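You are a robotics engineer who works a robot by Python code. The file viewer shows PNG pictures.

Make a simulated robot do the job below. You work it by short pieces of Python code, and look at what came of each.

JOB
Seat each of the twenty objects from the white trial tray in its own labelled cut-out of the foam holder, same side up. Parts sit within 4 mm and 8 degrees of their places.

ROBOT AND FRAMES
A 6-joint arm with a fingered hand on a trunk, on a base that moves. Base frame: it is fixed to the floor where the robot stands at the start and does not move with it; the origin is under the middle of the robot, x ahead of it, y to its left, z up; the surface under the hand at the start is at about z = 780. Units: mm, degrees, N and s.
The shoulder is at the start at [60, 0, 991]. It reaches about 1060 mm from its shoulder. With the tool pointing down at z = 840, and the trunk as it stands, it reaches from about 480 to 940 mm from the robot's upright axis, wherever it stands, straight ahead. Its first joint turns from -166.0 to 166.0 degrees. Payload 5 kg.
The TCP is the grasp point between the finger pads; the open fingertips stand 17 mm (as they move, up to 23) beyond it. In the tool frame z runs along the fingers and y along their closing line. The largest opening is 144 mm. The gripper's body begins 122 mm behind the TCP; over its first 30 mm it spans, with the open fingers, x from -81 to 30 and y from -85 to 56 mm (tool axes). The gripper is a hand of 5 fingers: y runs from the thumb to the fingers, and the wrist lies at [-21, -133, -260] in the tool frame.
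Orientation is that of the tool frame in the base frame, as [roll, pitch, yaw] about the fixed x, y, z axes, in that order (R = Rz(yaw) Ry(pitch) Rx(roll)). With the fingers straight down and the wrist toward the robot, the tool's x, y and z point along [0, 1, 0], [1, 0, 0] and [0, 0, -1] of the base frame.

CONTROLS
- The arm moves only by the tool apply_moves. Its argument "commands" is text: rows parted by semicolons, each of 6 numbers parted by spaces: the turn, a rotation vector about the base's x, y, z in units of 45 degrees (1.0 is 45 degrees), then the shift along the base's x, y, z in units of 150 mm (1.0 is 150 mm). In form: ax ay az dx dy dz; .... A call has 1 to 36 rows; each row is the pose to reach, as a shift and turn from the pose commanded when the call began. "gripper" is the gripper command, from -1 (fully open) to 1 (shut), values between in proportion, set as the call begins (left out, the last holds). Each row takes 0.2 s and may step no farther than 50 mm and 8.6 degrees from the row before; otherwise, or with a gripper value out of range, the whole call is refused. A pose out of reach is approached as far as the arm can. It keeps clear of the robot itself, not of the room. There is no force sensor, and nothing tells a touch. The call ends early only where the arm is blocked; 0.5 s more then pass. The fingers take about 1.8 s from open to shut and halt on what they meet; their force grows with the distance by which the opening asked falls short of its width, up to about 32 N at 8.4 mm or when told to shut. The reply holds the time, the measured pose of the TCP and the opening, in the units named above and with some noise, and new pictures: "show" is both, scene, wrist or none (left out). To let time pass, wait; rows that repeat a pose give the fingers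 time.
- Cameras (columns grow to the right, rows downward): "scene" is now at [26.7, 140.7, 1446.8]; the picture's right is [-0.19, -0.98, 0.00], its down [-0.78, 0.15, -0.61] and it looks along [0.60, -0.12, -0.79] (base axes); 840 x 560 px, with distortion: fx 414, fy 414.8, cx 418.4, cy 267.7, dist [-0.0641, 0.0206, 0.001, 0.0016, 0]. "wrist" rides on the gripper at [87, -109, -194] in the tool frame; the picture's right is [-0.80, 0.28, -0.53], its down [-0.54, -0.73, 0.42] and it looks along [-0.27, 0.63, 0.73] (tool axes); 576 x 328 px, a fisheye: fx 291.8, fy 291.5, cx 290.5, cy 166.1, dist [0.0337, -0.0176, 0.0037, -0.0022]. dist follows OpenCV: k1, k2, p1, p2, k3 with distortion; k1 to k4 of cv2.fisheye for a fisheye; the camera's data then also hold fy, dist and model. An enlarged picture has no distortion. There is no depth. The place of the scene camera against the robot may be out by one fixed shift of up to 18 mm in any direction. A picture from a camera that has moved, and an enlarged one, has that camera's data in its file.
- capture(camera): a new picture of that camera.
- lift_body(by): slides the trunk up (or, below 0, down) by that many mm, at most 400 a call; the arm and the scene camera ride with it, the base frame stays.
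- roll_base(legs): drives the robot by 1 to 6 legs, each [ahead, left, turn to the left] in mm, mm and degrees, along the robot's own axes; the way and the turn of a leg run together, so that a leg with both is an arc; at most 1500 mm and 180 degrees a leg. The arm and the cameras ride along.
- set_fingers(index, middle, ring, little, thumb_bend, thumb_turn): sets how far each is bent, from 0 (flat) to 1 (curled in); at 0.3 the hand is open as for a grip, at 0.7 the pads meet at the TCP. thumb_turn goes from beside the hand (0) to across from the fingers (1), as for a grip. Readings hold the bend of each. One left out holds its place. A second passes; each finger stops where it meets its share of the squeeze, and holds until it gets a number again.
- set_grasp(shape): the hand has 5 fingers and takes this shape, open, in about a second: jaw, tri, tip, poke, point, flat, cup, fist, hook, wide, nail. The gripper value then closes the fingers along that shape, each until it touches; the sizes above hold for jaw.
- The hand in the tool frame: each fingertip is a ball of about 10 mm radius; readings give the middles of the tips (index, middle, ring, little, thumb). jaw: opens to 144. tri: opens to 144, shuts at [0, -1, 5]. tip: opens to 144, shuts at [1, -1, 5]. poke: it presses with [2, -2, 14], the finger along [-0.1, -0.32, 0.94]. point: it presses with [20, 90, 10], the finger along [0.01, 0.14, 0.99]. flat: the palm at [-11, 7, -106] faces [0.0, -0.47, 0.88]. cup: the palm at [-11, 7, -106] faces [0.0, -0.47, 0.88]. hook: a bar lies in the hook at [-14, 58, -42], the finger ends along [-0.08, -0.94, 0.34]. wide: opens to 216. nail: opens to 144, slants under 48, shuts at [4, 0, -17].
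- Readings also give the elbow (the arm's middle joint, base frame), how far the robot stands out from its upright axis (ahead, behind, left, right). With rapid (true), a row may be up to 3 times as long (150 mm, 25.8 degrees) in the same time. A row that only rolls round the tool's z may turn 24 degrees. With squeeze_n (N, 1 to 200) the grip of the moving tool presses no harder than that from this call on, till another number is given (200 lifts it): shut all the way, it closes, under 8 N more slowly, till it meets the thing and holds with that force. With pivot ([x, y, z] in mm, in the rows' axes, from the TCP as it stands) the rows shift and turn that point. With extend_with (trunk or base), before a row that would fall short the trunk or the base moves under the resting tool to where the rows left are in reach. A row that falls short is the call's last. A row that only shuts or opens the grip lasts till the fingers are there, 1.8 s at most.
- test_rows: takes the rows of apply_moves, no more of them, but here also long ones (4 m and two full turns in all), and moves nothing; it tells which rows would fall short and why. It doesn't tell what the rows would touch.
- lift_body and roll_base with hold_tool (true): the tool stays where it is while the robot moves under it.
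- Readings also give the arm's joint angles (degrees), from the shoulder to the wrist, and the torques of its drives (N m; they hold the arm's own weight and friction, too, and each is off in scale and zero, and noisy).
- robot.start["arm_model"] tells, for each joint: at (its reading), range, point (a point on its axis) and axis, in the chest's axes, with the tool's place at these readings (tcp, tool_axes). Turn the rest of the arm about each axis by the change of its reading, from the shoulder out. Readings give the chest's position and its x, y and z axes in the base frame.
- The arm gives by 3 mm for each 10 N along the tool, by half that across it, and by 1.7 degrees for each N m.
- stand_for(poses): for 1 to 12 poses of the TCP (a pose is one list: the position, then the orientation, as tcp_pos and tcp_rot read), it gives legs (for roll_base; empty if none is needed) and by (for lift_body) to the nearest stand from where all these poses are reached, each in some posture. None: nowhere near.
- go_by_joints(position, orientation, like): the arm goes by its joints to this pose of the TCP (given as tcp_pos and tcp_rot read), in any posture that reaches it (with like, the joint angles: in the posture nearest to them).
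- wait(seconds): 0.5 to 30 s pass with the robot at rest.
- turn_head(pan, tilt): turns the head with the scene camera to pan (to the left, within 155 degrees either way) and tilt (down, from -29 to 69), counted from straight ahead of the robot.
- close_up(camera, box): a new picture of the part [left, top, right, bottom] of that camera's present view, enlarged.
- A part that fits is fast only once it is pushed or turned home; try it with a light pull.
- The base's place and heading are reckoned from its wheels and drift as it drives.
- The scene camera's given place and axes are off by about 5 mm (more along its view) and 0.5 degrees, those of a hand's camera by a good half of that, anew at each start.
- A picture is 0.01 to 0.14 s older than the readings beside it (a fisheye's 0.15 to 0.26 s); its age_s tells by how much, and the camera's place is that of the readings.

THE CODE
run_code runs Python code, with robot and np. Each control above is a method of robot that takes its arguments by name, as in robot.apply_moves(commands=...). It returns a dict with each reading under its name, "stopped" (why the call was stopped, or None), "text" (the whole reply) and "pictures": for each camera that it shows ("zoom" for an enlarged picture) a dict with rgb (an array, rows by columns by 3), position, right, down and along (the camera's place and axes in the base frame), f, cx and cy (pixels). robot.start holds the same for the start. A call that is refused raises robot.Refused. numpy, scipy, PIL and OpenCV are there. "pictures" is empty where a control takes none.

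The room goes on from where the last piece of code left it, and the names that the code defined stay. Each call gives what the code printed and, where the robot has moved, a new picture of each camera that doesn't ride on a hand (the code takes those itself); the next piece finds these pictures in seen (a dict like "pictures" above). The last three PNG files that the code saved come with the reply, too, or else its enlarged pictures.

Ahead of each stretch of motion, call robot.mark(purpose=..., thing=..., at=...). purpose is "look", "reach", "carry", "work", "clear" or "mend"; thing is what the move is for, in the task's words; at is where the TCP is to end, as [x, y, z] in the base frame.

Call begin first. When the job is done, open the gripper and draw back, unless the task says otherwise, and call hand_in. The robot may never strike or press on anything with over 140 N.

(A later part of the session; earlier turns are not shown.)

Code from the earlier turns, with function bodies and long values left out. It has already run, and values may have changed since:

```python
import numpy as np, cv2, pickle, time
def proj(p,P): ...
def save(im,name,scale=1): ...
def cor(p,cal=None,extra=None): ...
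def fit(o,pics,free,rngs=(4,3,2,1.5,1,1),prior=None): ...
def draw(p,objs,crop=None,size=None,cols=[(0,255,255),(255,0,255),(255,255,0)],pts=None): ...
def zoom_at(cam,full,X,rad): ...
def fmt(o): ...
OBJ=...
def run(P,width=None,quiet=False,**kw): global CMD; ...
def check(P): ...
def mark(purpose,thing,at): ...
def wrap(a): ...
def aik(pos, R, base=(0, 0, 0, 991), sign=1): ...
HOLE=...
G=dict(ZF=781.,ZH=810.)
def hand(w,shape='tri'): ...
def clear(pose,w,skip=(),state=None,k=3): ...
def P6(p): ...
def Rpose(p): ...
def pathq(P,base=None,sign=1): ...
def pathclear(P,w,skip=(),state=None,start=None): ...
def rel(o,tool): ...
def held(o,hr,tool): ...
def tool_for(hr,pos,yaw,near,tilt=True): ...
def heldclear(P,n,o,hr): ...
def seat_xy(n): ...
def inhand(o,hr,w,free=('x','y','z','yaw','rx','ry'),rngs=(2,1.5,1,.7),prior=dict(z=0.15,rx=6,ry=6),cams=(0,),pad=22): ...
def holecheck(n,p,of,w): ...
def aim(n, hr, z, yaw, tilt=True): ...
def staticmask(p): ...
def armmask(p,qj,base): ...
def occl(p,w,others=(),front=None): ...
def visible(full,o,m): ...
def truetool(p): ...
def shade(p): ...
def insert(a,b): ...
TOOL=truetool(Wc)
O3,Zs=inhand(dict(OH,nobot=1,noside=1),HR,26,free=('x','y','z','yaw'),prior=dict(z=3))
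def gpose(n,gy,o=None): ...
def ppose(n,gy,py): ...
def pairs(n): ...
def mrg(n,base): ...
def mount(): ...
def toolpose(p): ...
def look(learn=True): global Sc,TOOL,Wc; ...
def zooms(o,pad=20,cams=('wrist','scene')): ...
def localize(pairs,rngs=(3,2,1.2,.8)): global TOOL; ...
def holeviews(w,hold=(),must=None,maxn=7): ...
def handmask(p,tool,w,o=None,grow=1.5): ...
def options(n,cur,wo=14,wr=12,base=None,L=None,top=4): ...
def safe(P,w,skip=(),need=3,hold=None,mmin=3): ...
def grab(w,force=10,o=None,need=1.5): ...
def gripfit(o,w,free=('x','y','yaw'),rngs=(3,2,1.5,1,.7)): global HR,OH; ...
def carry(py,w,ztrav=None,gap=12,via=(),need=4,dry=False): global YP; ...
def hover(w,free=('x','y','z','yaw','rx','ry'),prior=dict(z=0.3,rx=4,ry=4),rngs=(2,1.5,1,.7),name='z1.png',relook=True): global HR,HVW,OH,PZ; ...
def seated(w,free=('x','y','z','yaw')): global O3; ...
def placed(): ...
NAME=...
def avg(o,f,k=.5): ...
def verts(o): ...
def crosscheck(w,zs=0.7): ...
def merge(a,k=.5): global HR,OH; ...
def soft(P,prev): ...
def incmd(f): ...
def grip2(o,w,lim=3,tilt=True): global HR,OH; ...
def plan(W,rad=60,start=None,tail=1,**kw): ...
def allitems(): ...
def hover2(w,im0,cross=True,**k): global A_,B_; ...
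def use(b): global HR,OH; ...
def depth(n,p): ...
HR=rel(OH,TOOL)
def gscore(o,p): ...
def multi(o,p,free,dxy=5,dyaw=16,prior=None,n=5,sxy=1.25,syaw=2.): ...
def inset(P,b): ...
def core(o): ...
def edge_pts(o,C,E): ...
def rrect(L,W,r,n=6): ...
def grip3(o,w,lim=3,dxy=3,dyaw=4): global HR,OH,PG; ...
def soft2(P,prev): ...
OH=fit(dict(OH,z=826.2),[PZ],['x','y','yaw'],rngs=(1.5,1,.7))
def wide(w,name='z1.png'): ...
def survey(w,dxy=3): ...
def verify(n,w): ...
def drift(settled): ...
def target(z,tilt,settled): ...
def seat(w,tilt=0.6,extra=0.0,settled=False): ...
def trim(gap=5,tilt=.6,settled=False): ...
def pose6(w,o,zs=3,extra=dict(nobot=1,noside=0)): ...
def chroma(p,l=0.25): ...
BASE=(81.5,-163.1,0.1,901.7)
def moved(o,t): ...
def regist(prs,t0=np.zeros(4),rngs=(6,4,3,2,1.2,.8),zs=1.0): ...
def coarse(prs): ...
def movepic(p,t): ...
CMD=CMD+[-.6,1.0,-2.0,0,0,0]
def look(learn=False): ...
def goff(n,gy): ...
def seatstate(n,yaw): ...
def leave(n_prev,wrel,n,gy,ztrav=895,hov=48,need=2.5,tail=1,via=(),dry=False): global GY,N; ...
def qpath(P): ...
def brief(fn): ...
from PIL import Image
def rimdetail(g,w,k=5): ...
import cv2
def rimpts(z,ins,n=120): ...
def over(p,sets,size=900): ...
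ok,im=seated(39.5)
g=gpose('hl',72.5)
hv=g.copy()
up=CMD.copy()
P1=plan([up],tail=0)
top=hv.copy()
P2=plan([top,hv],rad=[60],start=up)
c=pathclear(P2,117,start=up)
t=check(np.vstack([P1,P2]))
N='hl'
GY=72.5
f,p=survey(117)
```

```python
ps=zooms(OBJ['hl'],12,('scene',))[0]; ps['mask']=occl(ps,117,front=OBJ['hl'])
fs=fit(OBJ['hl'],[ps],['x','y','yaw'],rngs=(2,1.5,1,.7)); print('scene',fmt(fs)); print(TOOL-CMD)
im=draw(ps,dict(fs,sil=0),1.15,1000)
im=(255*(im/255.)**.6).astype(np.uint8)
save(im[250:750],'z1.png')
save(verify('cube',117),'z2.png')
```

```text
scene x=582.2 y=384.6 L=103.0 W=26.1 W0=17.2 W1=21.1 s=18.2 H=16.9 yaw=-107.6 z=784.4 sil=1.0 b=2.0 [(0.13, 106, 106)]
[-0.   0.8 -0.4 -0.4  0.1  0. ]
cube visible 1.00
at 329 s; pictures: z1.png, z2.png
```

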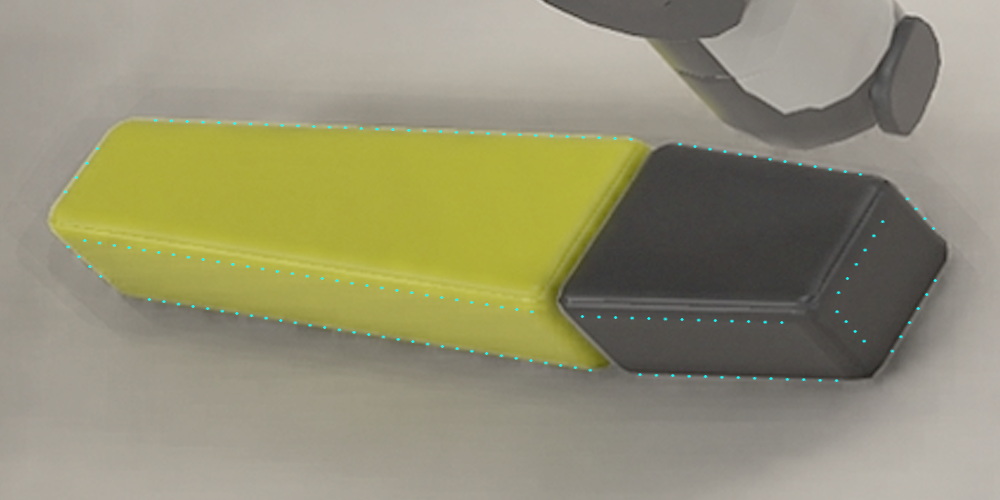

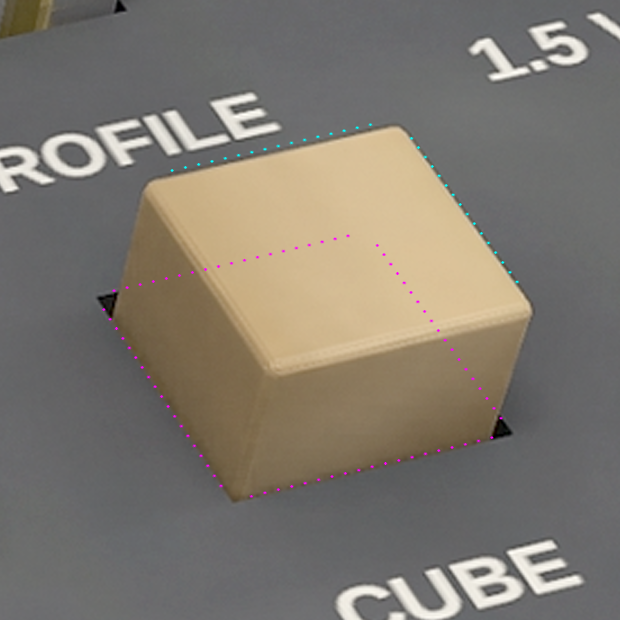

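```python
zz=zoom_at('scene',Sc,[582,384,870],120)
Rt=Rpose(TOOL)
def tpts(L): return (Rt@np.array(L,float).T).T+TOOL[:3]
grid=tpts([[0,y,z] for y in range(-90,-9,10) for z in range(-90,21,10)])
grid2=tpts([[12.5,y,z] for y in range(40,101,10) for z in range(-90,21,10)])
im=over(zz,[(grid,(255,0,0)),(grid2,(0,120,255)),(tpts([[0,-69.3,3.8],[12.5,69,5.5]]),(0,255,0))],1100)
im=(255*(im/255.)**.7).astype(np.uint8)
save(im,'z1.png'); print(im.shape)
print(np.round(hand(117),1)[:60].tolist())
```

```text
(1100, 1638, 3)
[[12.5, 68.5, 5.7, 10.5], [12.5, 71.6, -1.2, 11.0], [12.5, 74.8, -8.2, 11.5], [12.5, 77.9, -15.1, 12.0], [12.5, 77.9, -15.1, 12.0], [12.5, 77.0, -24.1, 12.2], [12.5, 76.1, -33.1, 12.5], [12.5, 75.1, -42.1, 12.8], [12.5, 74.2, -51.1, 13.0], [12.5, 74.2, -51.1, 13.0], [13.0, 65.6, -62.6, 13.2], [13.4, 57.1, -74.0, 13.5], [13.9, 48.6, -85.5, 13.8], [14.4, 40.0, -97.0, 14.0], [-12.5, 68.5, 5.7, 10.5], [-12.5, 72.4, -1.2, 11.0], [-12.5, 76.4, -8.2, 11.5], [-12.5, 80.3, -15.1, 12.0], [-12.5, 80.3, -15.1, 12.0], [-12.5, 80.8, -21.8, 12.2], [-12.5, 81.3, -28.6, 12.5], [-12.5, 81.7, -35.3, 12.8], [-12.5, 82.2, -42.1, 13.0], [-12.5, 82.2, -42.1, 13.0], [-13.0, 71.6, -55.8, 13.2], [-13.4, 61.1, -69.5, 13.5], [-13.9, 50.6, -83.3, 13.8], [-14.4, 40.0, -97.0, 14.0], [-44.0, 37.0, -41.0, 14.0], [-44.2, 37.8, -55.8, 14.0], [-44.5, 38.5, -70.5, 14.0], [-44.8, 39.2, -85.2, 14.0], [-45.0, 40.0, -100.0, 14.0], [-44.0, 37.0, -41.0, 14.0], [-42.7, 25.3, -45.7, 13.3], [-41.3, 13.7, -50.3, 12.7], [-40.0, 2.0, -55.0, 12.0], [-40.0, 2.0, -55.0, 12.0], [-37.5, -4.0, -67.0, 11.0], [-35.0, -10.0, -79.0, 10.0], [-67.0, 35.0, -66.0, 13.0], [-68.0, 36.0, -83.3, 13.0], [-69.0, 37.0, -100.7, 13.0], [-70.0, 38.0, -118.0, 13.0], [-67.0, 35.0, -66.0, 13.0], [-62.0, 19.7, -70.7, 12.3], [-57.0, 4.3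, -75.3, 11.7], [-52.0, -11.0, -80.0, 11.0], [0.0, -68.5, 4.4, 10.5], [0.0, -70.1, -4.1, 11.3], [0.0, -71.8, -12.5, 12.2], [0.0, -73.4, -21.0, 13.0], [0.0, -73.4, -21.0, 13.0], [0.0, -71.4, -31.2, 13.5], [0.0, -69.5, -41.5, 14.0], [0.0, -67.6, -51.8, 14.5], [0.0, -65.6, -62.0, 15.0], [0.0, -65.6, -62.0, 15.0], [0.0, -60.4, -79.7, 20.0], [0.0, -55.2, -97.3, 25.0]]
at 329 s; pictures: z1.png
```

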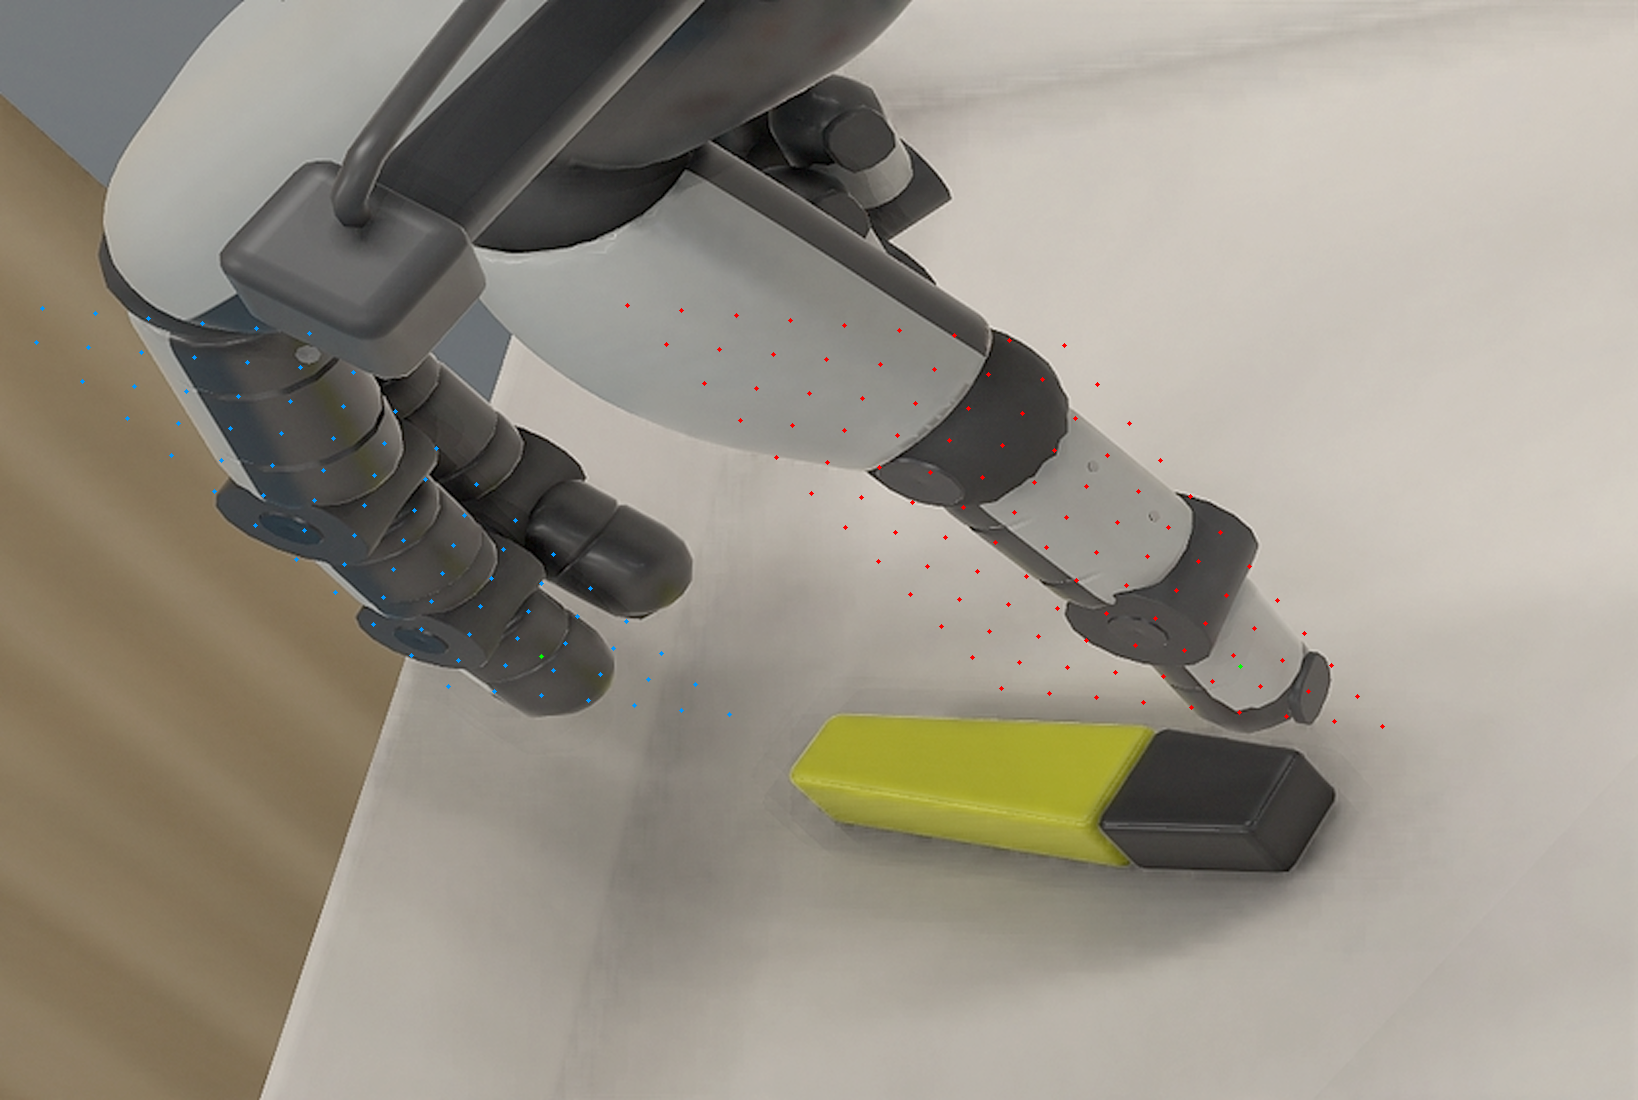

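```python
o=avg(OBJ[N],incmd(f),.8); print(fmt(o),gpose(N,GY,o))
grab(117,10,o)
im0=grip3(o,102,dyaw=4)
ps=zooms(OH,22,('scene',))[0]
save(np.hstack([im0,draw(ps,OH,1.5,620)]),'z1.png')
```

```text
x=583.1 y=382.7 L=103.0 W=26.1 W0=17.2 W1=21.1 s=18.2 H=16.9 yaw=-107.4 z=784.4 sil=1.0 b=2.0  [583.  382.2 802.2  72.5   0.    0. ]
path: rows 4 margin 27 step 3 [('rim', 14.0), ('wall', 240.1)] [] every row is in reach
own clearance [('hl', 6.5), ('rim', 14.0), ('wall', 240.1)]
t 331.5 stop None cmd [583.  382.2 802.2  72.5   0.    0. ] tcp [583.9, 382.2, 802.1] [180.0, 0.0, 162.1] w 100.9 q [-44.4, 27.8, 0.0, 86.3, 18.3, 41.3, -57.7] chest [80.2, -163.3, 901.3]
   tips [[13.0, 59.0, 6.0], [-12.7, 57.6, 5.8], [0.4, -61.8, 4.3]] bend [0.42, 0.43, 0.95, 0.97, 0.41, 0.99]
raw tool-cmd [-0.1, 1.5, -0.4, -0.5, 0.1, 0.2] 
in grip x=581.4 y=380.9 L=103.0 W=26.1 W0=17.2 W1=21.1 s=18.2 H=16.9 yaw=-107.8 z=784.4 sil=1.0 b=2.0 [(0.13, 91, 106)] tool frame [ 0.9 -2.3 17.6] yaw in tool -179.9
at 332 s; pictures: scene, z1.png
```

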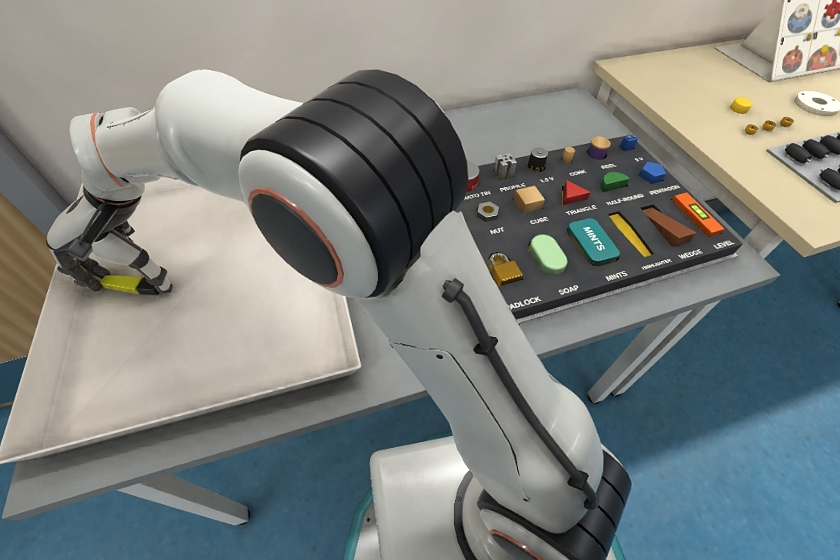

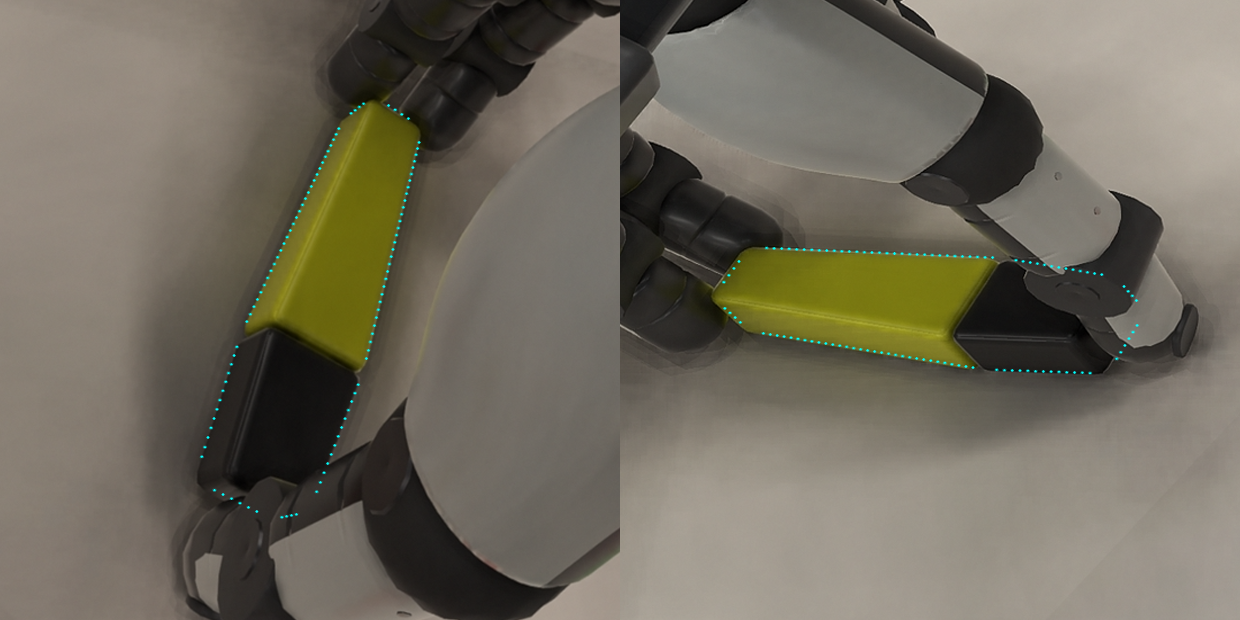

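```python
YP=HOLE['hl']['yaw']-360
hv=tool_for(HR,[*seat_xy(N),G['ZH']+12],YP,-173.2); hv[4:]=0; print(hv)
up=CMD.copy(); up[2]=CMD[2]+74; up[4:]=0
P1=np.array([CMD+(up-CMD)*k for k in (.06,.22,.5,.78,.94,1)])
def prof(inc): c=np.cumsum(inc); return c/c[-1]
n=36
iy=np.r_[2.5,5,7.5,[8.4]*26,6.5,3.6,1.6,.6,0,0,0]; ky=prof(iy)
ip=np.r_[3,8,14,20,26,31,[35]*20,31,25,19,13,8,4,1.5,.5,0,0]; kp=prof(ip); print(len(iy),len(ip))
kz=np.r_[[0]*28,.03,.12,.3,.52,.74,.9,.98,1]
P2=np.array([[*(up[:2]+(hv[:2]-up[:2])*b),up[2]+(hv[2]-up[2])*c,up[3]+(hv[3]-up[3])*a,0,0] for a,b,c in zip(ky,kp,kz)])
print('max turn',np.abs(np.diff(P2[:,3])).max(),'max step',np.linalg.norm(np.diff(P2[:,:3],axis=0),axis=1).max())
PP=np.vstack([P1,P2])
print(pathclear(PP,101,skip=[N])); print(heldclear(PP,N,OH,HR)); print(pathq(PP))
Q=np.array([aik(p_[:3],Rpose(p_),BASE) for p_ in PP]); print(np.round(Q[::3]).astype(int))
print(check(np.vstack([P1[-1:],P2[:-1]])))
pp=tool_for(HR,[*seat_xy(N),G['ZH']-2],YP,-173.2); print(pp,clear(pp,113,[N]))
```

```text
[ 507.7 -483.6  843.1 -173.3    0.     0. ]
36 36
max turn 8.402190226990882 max step 33.65006738423399
[('rim', 19.7), ('ball', 31.2), ('wedge', 32.3)]
[('rim', 29.1), ('soap', 31.5), ('mints', 33.8)]
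rows 42, min margin 24, largest joint step 15
[[-44  28   0  86  18  42 -58]
 [-44  25   0  82  12  49 -55]
 [-45  24   0  82  10  49 -51]
 [-47  16   0  93  -8  40 -14]
 [-47   5   0 107 -35  42  28]
 [-46  -3   0 116 -52  55  54]
 [-42  -8   0 121 -60  70  68]
 [-34 -11   0 123 -64  83  77]
 [-22 -10   0 123 -65  92  83]
 [ -7  -6   0 118 -66 100  88]
 [  9   2   0 110 -66 107  91]
 [ 22  13   0  97 -67 118  94]
 [ 29  21   0  87 -67 127  99]
 [ 30  23   0  88 -65 125 102]]
every row is in reach
fingertips at the last pose, as now bent (base frame): [[451.0, -502.0, 837.0], [449.0, -478.0, 837.0], [514.0, -448.0, 923.0], [514.0, -431.0, 932.0], [570.0, -477.0, 839.0]]
[ 507.7 -483.6  829.1 -173.3   -0.1   -0. ] [('triangle', 31.9), ('mints', 32.6), ('half', 32.8)]
at 332 s; pictures: scene
```

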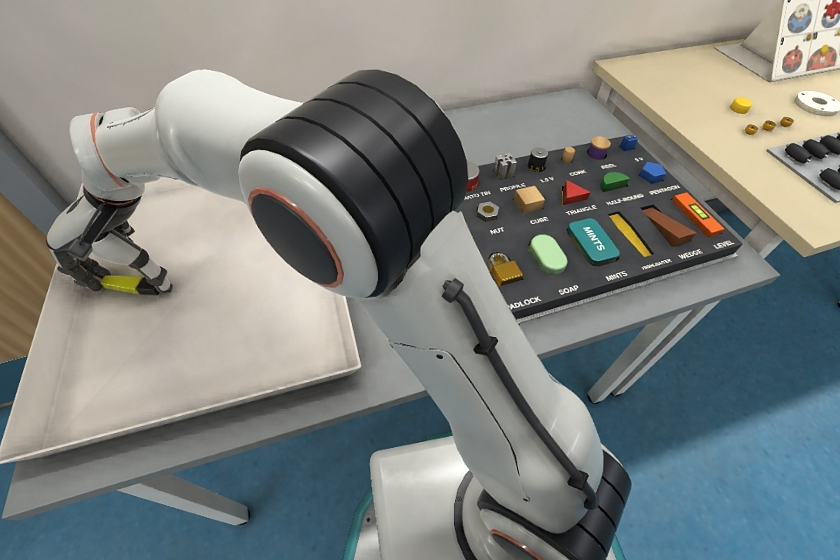

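```python
mark('carry',NAME[N],pp); run(P1)
look(); op=held(OH,HR,TOOL); p=zooms(op,22,('wrist',))[0]; p['mask']=occl(p,101,front=op)
fh=fit(op,[p],['x','y','yaw'],rngs=(2,1.5,1,.7)); print('pred',fmt(op)); print('fit ',fmt(fh)); print(rel(fh,TOOL)[1],wrap(fh['yaw']-TOOL[3]))
ps=zooms(op,22,('scene',))[0]
save(np.hstack([draw(p,fh,1.4,620),draw(ps,fh,1.4,620)]),'z1.png')
```

```text
t 333.2 stop None cmd [583.  382.2 876.2  72.5   0.    0. ] tcp [581.5, 382.5, 875.2] [180.0, 0.0, 162.0] w 97.2 q [-44.4, 24.4, 0.0, 80.8, 10.7, 50.8, -54.0] chest [80.2, -163.3, 901.3]
   tips [[12.9, 58.8, 5.3], [-11.7, 58.2, 4.6], [-0.1, -60.4, 4.0]] bend [0.43, 0.44, 1.0, 1.0, 0.43, 0.99]
raw tool-cmd [-1.3, 0.3, -0.1, -0.5, 0.1, 0.1] 
pred x=580.9 y=380.4 L=103.0 W=26.1 W0=17.2 W1=21.1 s=18.2 H=16.9 yaw=-107.8 z=858.5 sil=1.0 b=2.0 rx=0.0 ry=-0.1 [(0.13, 91, 106)]
fit  x=581.1 y=381.7 L=103.0 W=26.1 W0=17.2 W1=21.1 s=18.2 H=16.9 yaw=-107.4 z=858.5 sil=1.0 b=2.0 rx=0.0 ry=-0.1 [(0.03, 91, 106)]
[ 1.1 -1.1 17.6] -179.58538162655583
at 333 s; pictures: scene, z1.png
```

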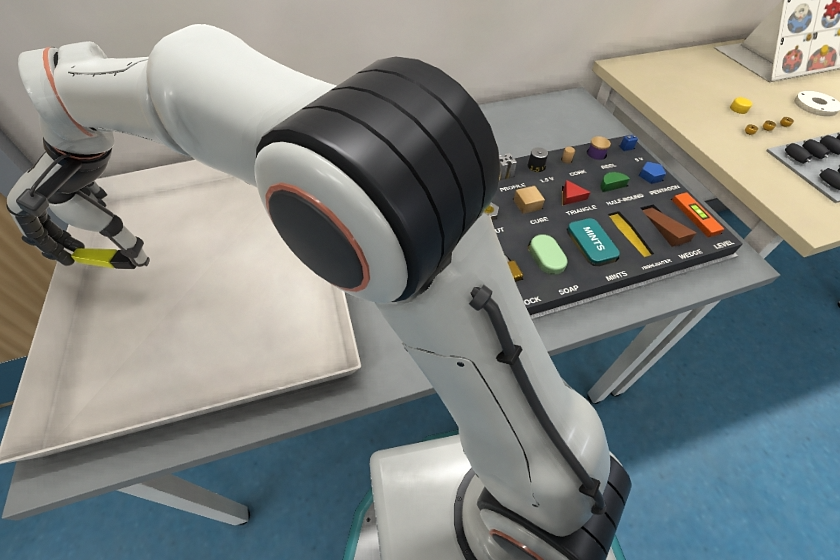

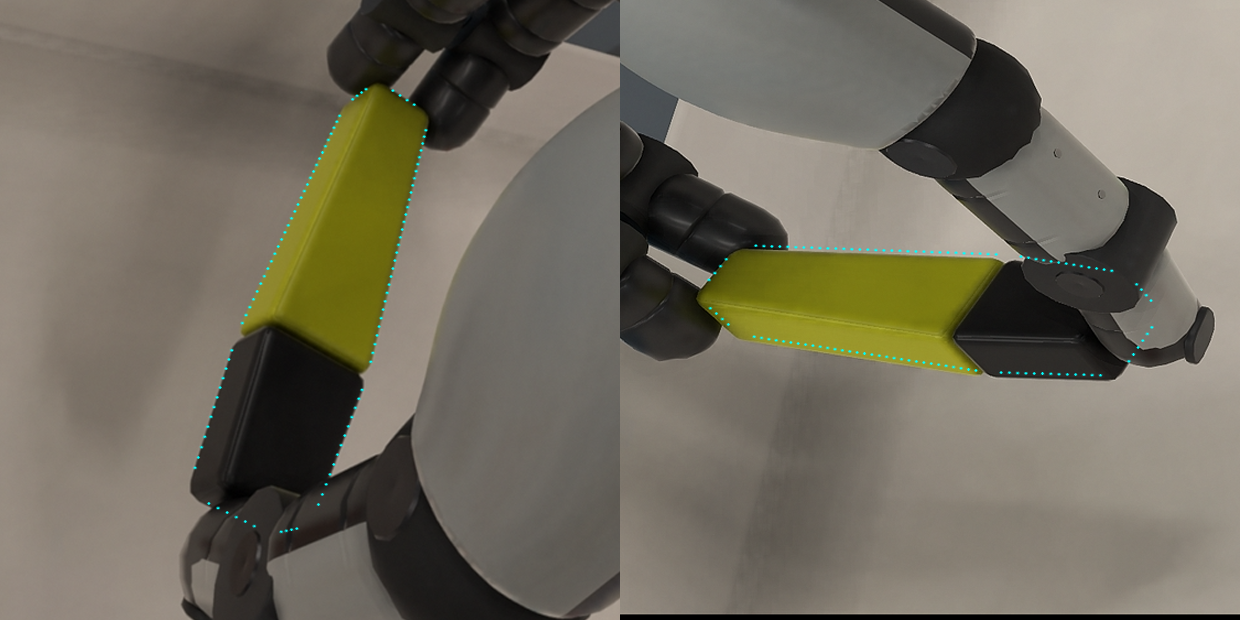

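```python
use(fh)
hv2=tool_for(HR,[*seat_xy(N),G['ZH']+12],YP,-173.2); hv2[4:]=0; print(hv2)
P2=np.array([[*(up[:2]+(hv2[:2]-up[:2])*b),up[2]+(hv2[2]-up[2])*c,up[3]+(hv2[3]-up[3])*a,0,0] for a,b,c in zip(ky,kp,kz)])
t=check(P2); print(t[:40]); assert t.startswith('every')
run(P2)
hover2(101,im0,prior=dict(z=.2,rx=2,ry=2))
```

```text
[ 508.9 -483.3  843.1 -173.6    0.     0. ]
every row is in reach
fingertips at the 
t 341.5 stop None cmd [ 508.9 -483.3  843.1 -173.6    0.     0. ] tcp [509.1, -482.9, 842.4] [180.0, 0.0, -83.9] w 96.7 q [29.5, 23.4, 0.0, 87.2, -64.4, 124.7, 102.6] chest [80.1, -166.3, 900.5]
   tips [[12.4, 59.1, 6.1], [-12.8, 57.2, 5.9], [-0.7, -62.4, 4.1]] bend [0.43, 0.44, 1.0, 1.0, 0.43, 0.99]
raw tool-cmd [-0.4, -0.3, -0.8, -0.4, 0.1, -0.0] 
['hl']
located tool-cmd [-0.59, -0.29, -0.18, -0.27, 0.04, 0.02] [(0.03, 51)]
pred x=509.5 y=-484.5 L=103.0 W=26.1 W0=17.2 W1=21.1 s=18.2 H=16.9 yaw=6.5 z=825.3 sil=1.0 b=2.0 rx=0.2 ry=0.0 
fit  x=509.6 y=-485.5 L=103.0 W=26.1 W0=17.2 W1=21.1 s=18.2 H=16.9 yaw=6.8 z=825.3 sil=1.0 b=2.0 rx=-5.4 ry=-0.9 [(0.06, 91, 106)]
off seat [-0.5 -1.2] yaw -0.0 gap 11.8
scene sees 0.00
at 342 s; pictures: scene, z1.png
```

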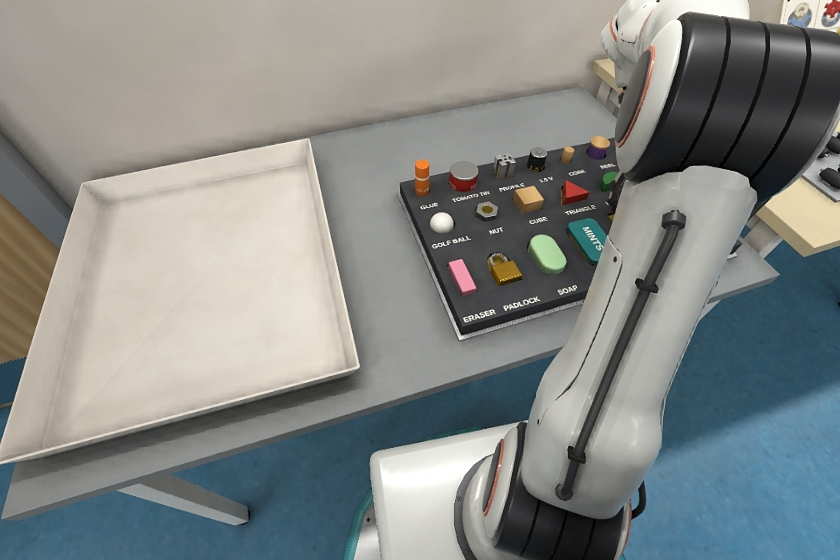

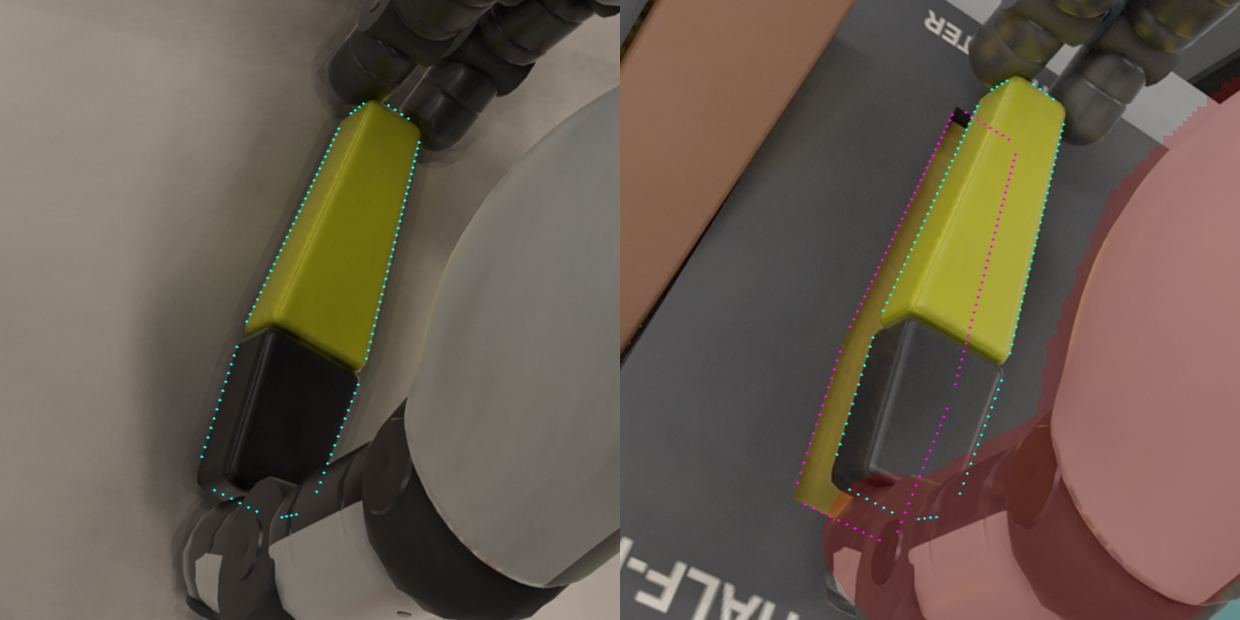

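```python
def toolview(p,tool,k=9,zplane=1.0,xr=(-32,32),yr=(-62,62)):
    xs=np.arange(xr[1],xr[0],-1/k); ys=np.arange(yr[1],yr[0],-1/k); XX,YY=np.meshgrid(xs,ys)
    L=np.c_[XX.ravel(),YY.ravel(),np.full(XX.size,zplane)]; X=(Rpose(tool)@L.T).T+tool[:3]
    uv=proj(cor(p),X).reshape(*XX.shape,2).astype(np.float32)
    im=cv2.remap(np.ascontiguousarray(p['rgb']),uv[...,0],uv[...,1],cv2.INTER_CUBIC)
    im=(255*np.clip(im/np.percentile(im,97),0,1)**.7).astype(np.uint8).copy()
    for x in range(-30,31,10): cv2.line(im,(int((xr[1]-x)*k),0),(int((xr[1]-x)*k),im.shape[0]),(255,0,0),1)
    for y in (-50,-20,0,50): cv2.line(im,(0,int((yr[1]-y)*k)),(im.shape[1],int((yr[1]-y)*k)),(255,0,0),1)
    return im
def owntool(p):
    q=dict(p); q.pop('extra',None); return q,toolpose(q)
ims=[]
for p_ in (PG,p,PZ):
    q,t=owntool(p_); ims.append(toolview(q,t))
save(np.hstack(ims),'z1.png')
f0=fit(dict(OH,rx=0,ry=0),[PZ],['x','y','yaw'],rngs=(1.5,1,.7)); print('level fit',fmt(f0),np.array([f0['x'],f0['y']])-seat_xy(N))
```

```text
level fit x=507.5 y=-485.1 L=103.0 W=26.1 W0=17.2 W1=21.1 s=18.2 H=16.9 yaw=6.6 z=825.3 sil=1.0 b=2.0 rx=0.0 ry=0.0 [(0.08, 89, 106)] [-2.5 -0.9]
at 342 s; pictures: z1.png
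```

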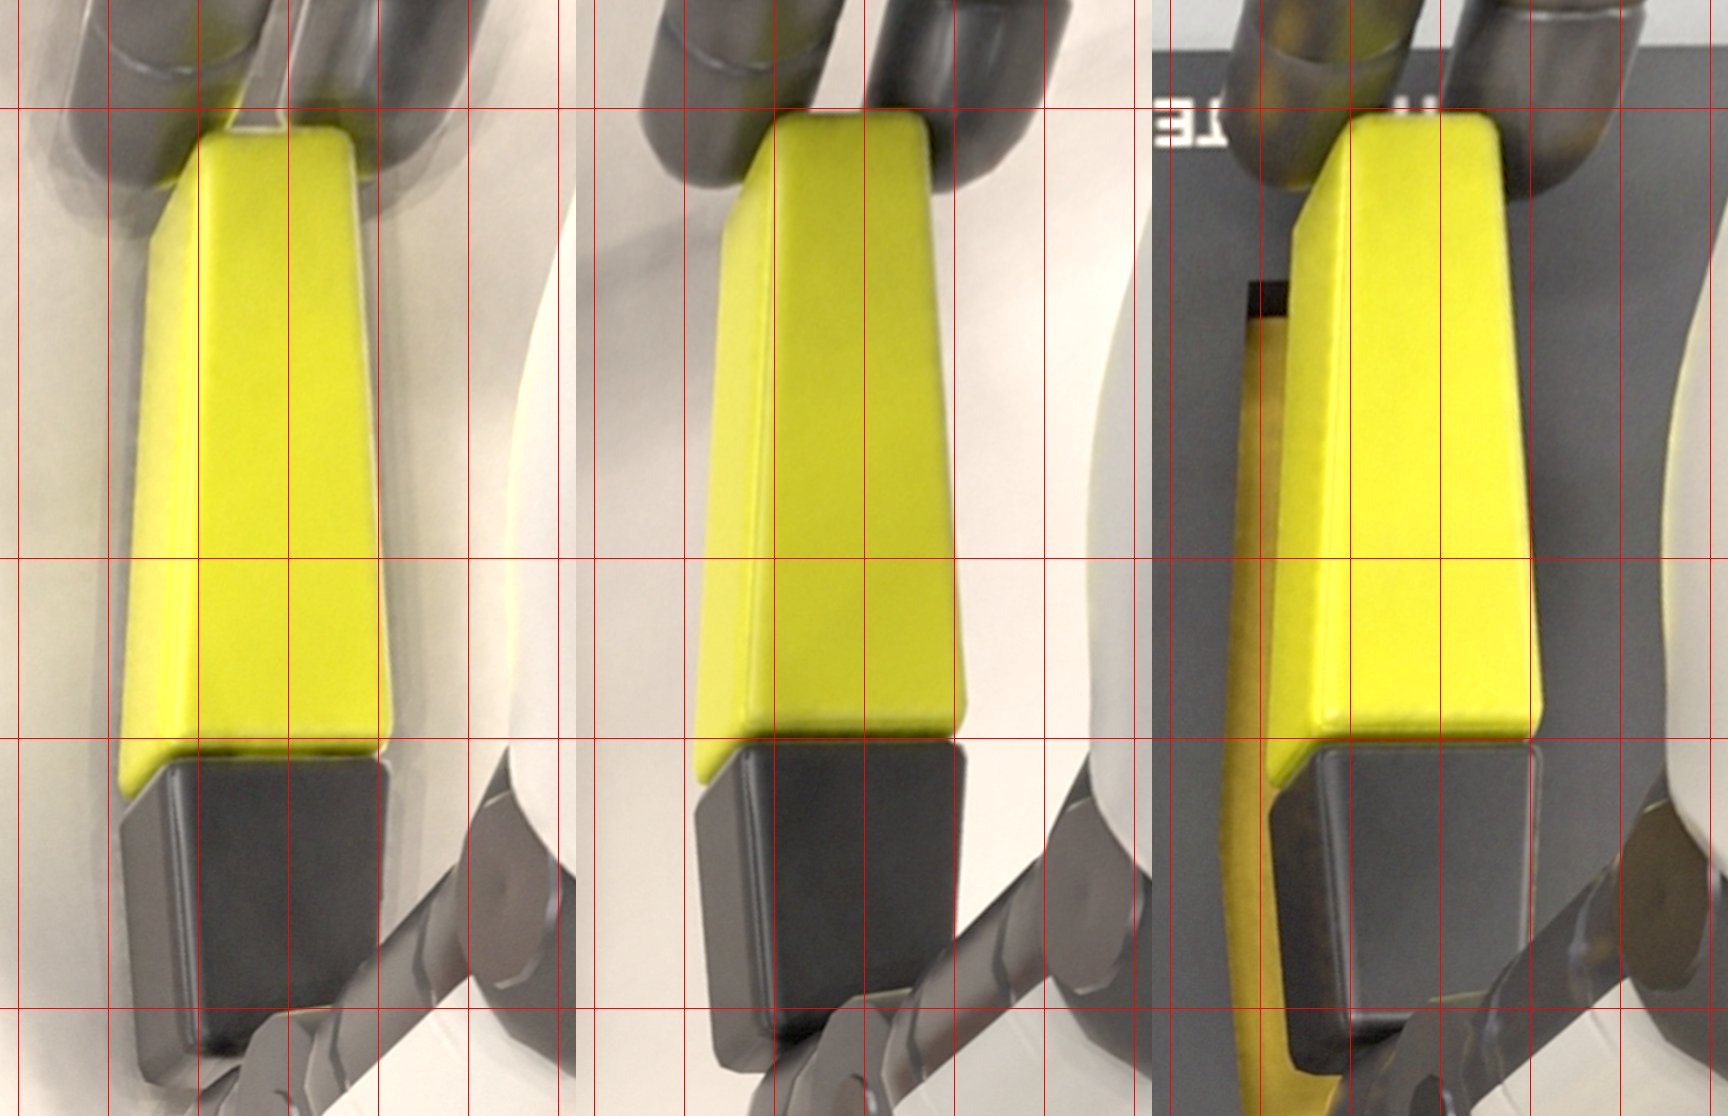

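```python
X=Rpose(TOOL)@np.array([0.95,-1.35,17.6])+TOOL[:3]
use(dict(OH,x=X[0],y=X[1],z=X[2],yaw=wrap(TOOL[3]-179.5),rx=0.,ry=0.)); print(fmt(OH),X[:2]-seat_xy(N))
save(draw(shade(PZ),[OH,HOLE[N]],1.25,800),'z2.png')
print(target(G['ZH']-1,.6,False)-CMD)
seat(101,extra=1.2); ok,im=seated(101); print(ok)
zw=zooms(dict(O3,z=G['ZH']-5,H=22),15,('wrist',))[0]
save(np.hstack([draw(zw,[O3,HOLE[N]],1.2,900),cv2.resize(toolview(*owntool(zw)),(464,900))]),'z1.png')
```

```text
x=509.7 y=-484.3 L=103.0 W=26.1 W0=17.2 W1=21.1 s=18.2 H=16.9 yaw=6.6 z=825.4 sil=1.0 b=2.0 rx=0.0 ry=0.0 [(0.06, 91, 106)] [-0.3 -0.1]
[  0.2  -0.9 -13.    0.1   0.    0. ]
shift [ 0.2 -0.9 -8.   0.1  0.   0. ] to fall 5.7 [('half', 32.2), ('triangle', 32.4), ('wedge', 33.3)]
t 342.6 stop None cmd [ 509.1 -484.2  829.9 -173.5    0.     0. ] tcp [509.6, -484.9, 831.9] [179.9, 0.0, -83.9] w 96.3 q [29.6, 24.1, 0.0, 87.8, -63.4, 122.9, 104.1] chest [80.0, -166.2, 900.6]
   tips [[12.4, 59.1, 6.1], [-11.8, 56.4, 4.3], [-0.7, -62.4, 4.1]] bend [0.43, 0.44, 1.0, 1.0, 0.43, 0.99]
raw tool-cmd [-0.9, -1.4, 1.7, -0.4, 0.1, 0.1] 
pred x=510.1 y=-485.5 L=103.0 W=26.1 W0=17.2 W1=21.1 s=18.2 H=16.9 yaw=6.7 z=813.0 sil=1.0 b=2.0 rx=0.0 ry=0.1 nobot=1.0 noside=1.0 
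fit  x=510.0 y=-485.6 L=103.0 W=26.1 W0=17.2 W1=21.1 s=18.2 H=16.9 yaw=7.0 z=813.0 sil=1.0 b=2.0 rx=0.0 ry=0.1 nobot=1.0 noside=1.0 [(0.02, 43, 48)]
below foam top 0.5 of 7.0 off seat [-0.  -1.3]
True
at 343 s; pictures: scene, z2.png, z1.png
```

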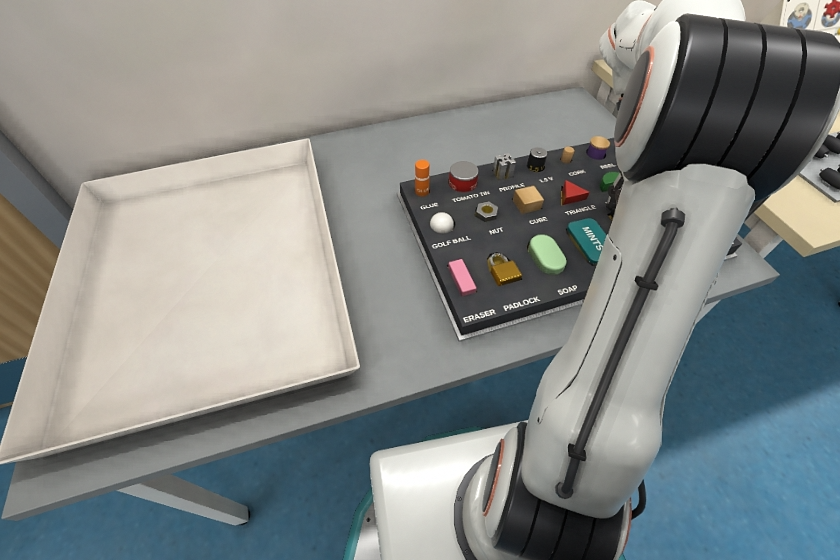

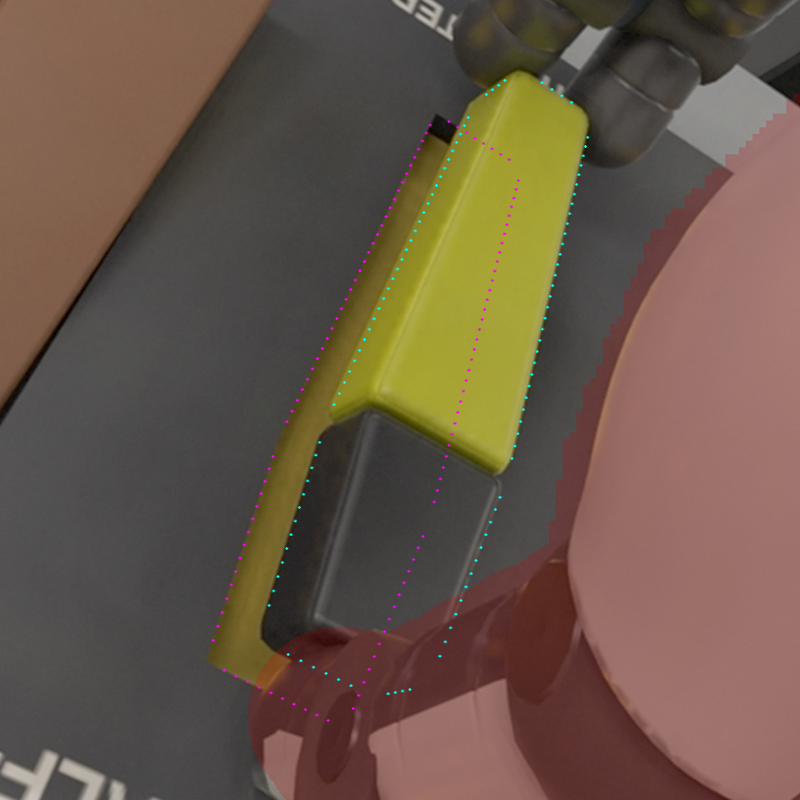

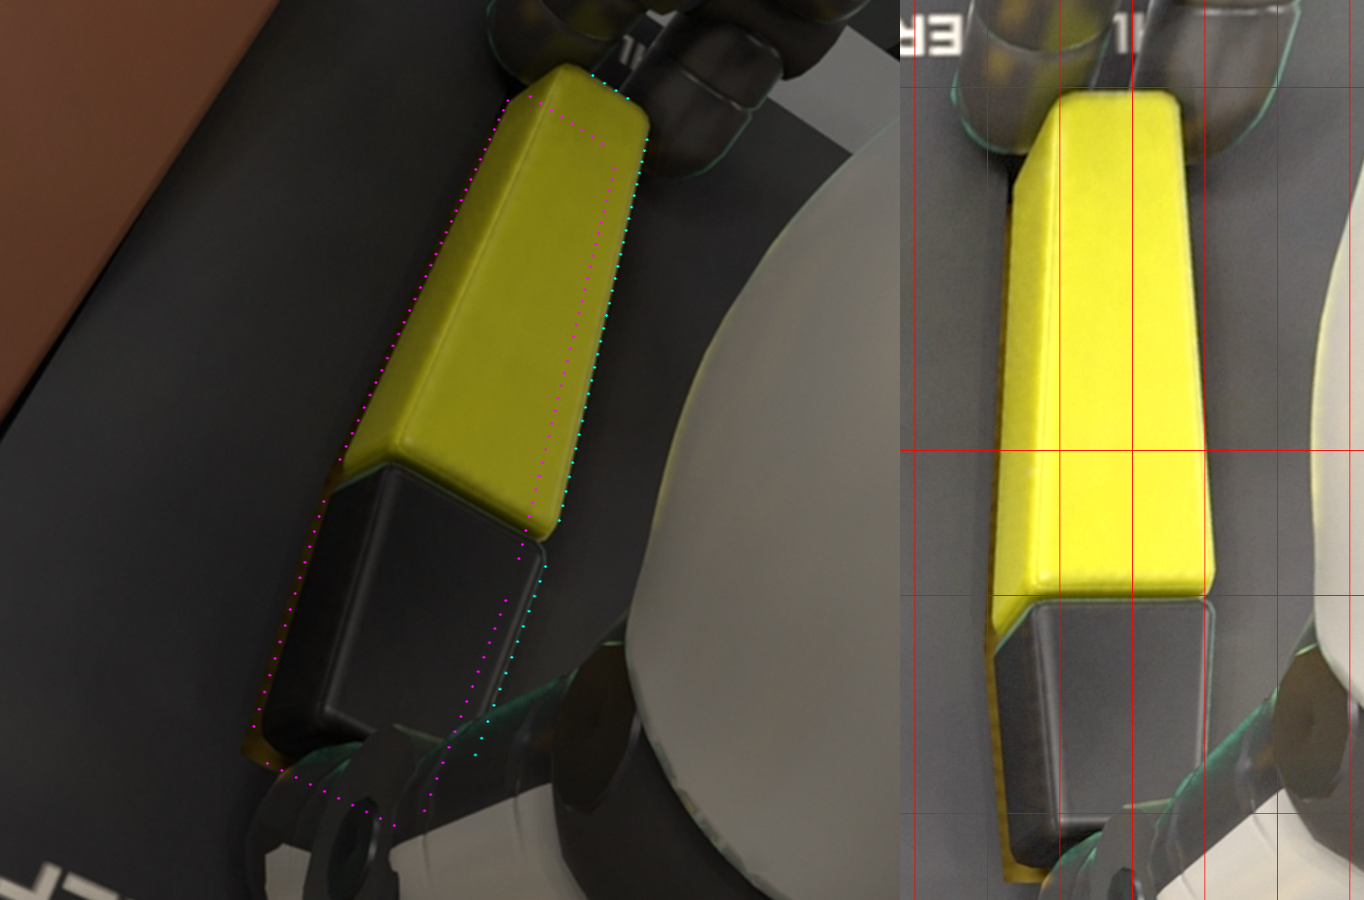

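```python
look(); print(TOOL-CMD)
zw=zooms(dict(O3,z=G['ZH']-5,H=22),8,('wrist',))[0]
q,t=owntool(zw)
def strip(q,t,yr,k=24):
    xs=np.arange(24,0,-1/k); ys=np.arange(yr[1],yr[0],-1/k); XX,YY=np.meshgrid(xs,ys)
    L=np.c_[XX.ravel(),YY.ravel(),np.full(XX.size,17.6)]; X=(Rpose(t)@L.T).T+t[:3]
    uv=proj(cor(q),X).reshape(*XX.shape,2).astype(np.float32)
    im=cv2.remap(np.ascontiguousarray(q['rgb']),uv[...,0],uv[...,1],cv2.INTER_CUBIC)
    im=(255*np.clip(im/np.percentile(im,95),0,1)**.7).astype(np.uint8).copy()
    for x in range(2,24,2): cv2.line(im,(int((24-x)*k),0),(int((24-x)*k),14),(255,0,0),1); cv2.putText(im,str(x),(int((24-x)*k)-8,28),0,.45,(255,0,0),1)
    for y in range(int(yr[0])+1,int(yr[1])):
        if y%2==0: cv2.line(im,(0,int((yr[1]-y)*k)),(14,int((yr[1]-y)*k)),(255,0,0),1); cv2.putText(im,str(y),(16,int((yr[1]-y)*k)+4),0,.45,(255,0,0),1)
    return im
save(np.hstack([strip(q,t,(28,58)),strip(q,t,(-32,-2)),strip(q,t,(-60,-30))]),'z1.png')
```

```text
raw tool-cmd [-0.9, -1.4, 1.7, -0.4, 0.1, 0.1] 
[-0.4 -0.5  0.7 -0.3  0.   0.1]
at 343 s; pictures: z1.png
```

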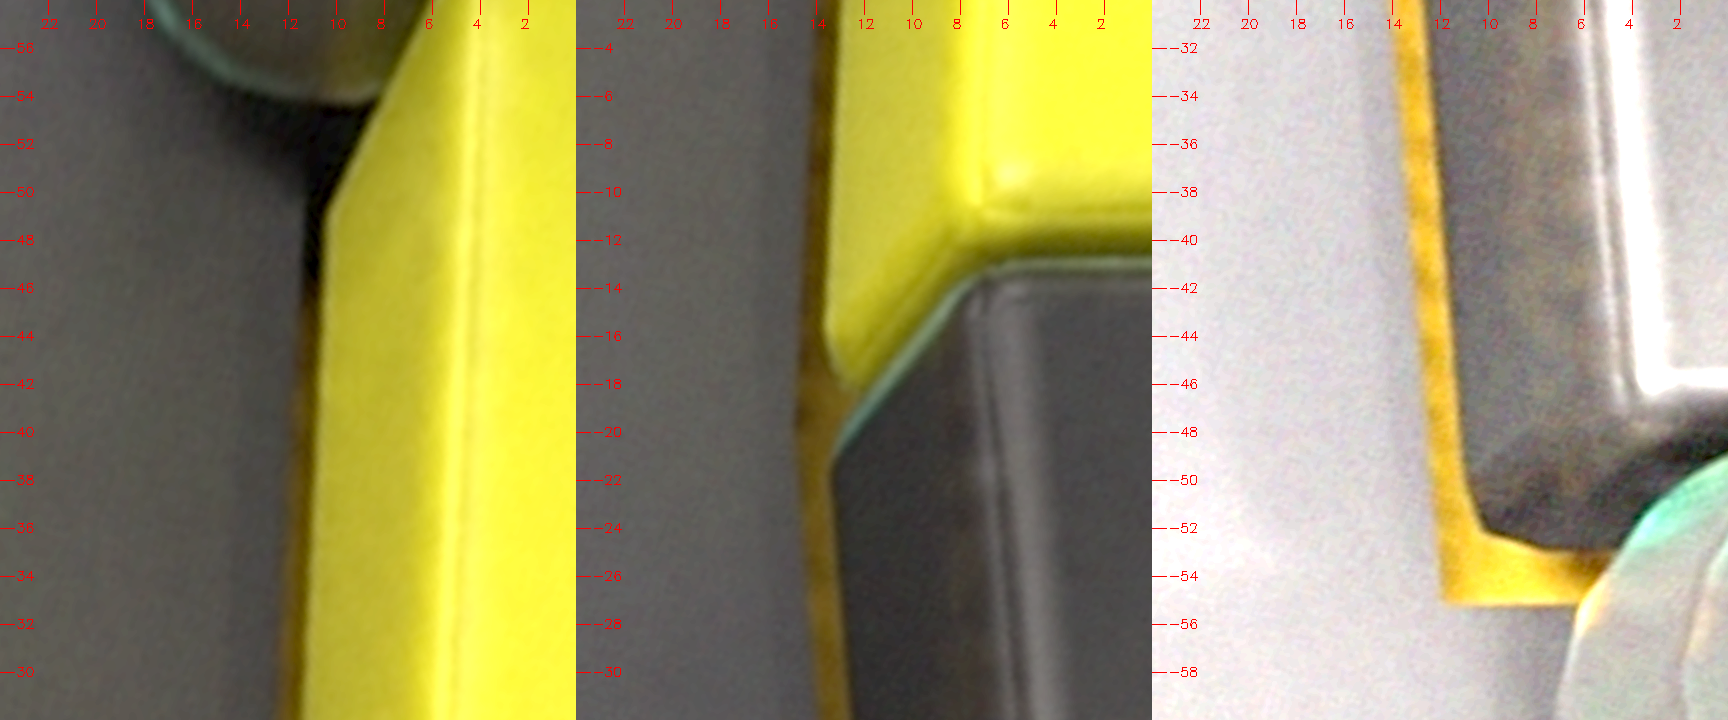

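```python
t0=CMD.copy(); d=np.array([-.1,1.0,0.9,0,0,0])
run([t0+d*[.7,.7,1,0,0,0],t0+d])
look(); print(TOOL-CMD)
zw=zooms(dict(O3,z=G['ZH']-5,H=22),8,('wrist',))[0]
q,t=owntool(zw)
save(np.hstack([strip(q,t,(28,58)),strip(q,t,(-32,-2)),strip(q,t,(-60,-30))]),'z1.png')
```

```text
t 343.1 stop None cmd [ 509.  -483.2  830.8 -173.5    0.     0. ] tcp [508.7, -484.0, 831.8] [179.8, 0.2, -84.0] w 96.3 q [29.5, 23.9, 0.0, 88.1, -63.4, 122.8, 104.2] chest [80.0, -166.2, 900.5]
   tips [[12.4, 59.1, 6.1], [-11.8, 56.4, 4.3], [-0.7, -62.4, 4.1]] bend [0.43, 0.44, 1.0, 1.0, 0.43, 0.99]
raw tool-cmd [-1.6, 1.4, 0.1, -0.5, 0.1, 0.3] 
[-0.6  0.6  0.  -0.3  0.1  0.2]
at 343 s; pictures: scene, z1.png
```

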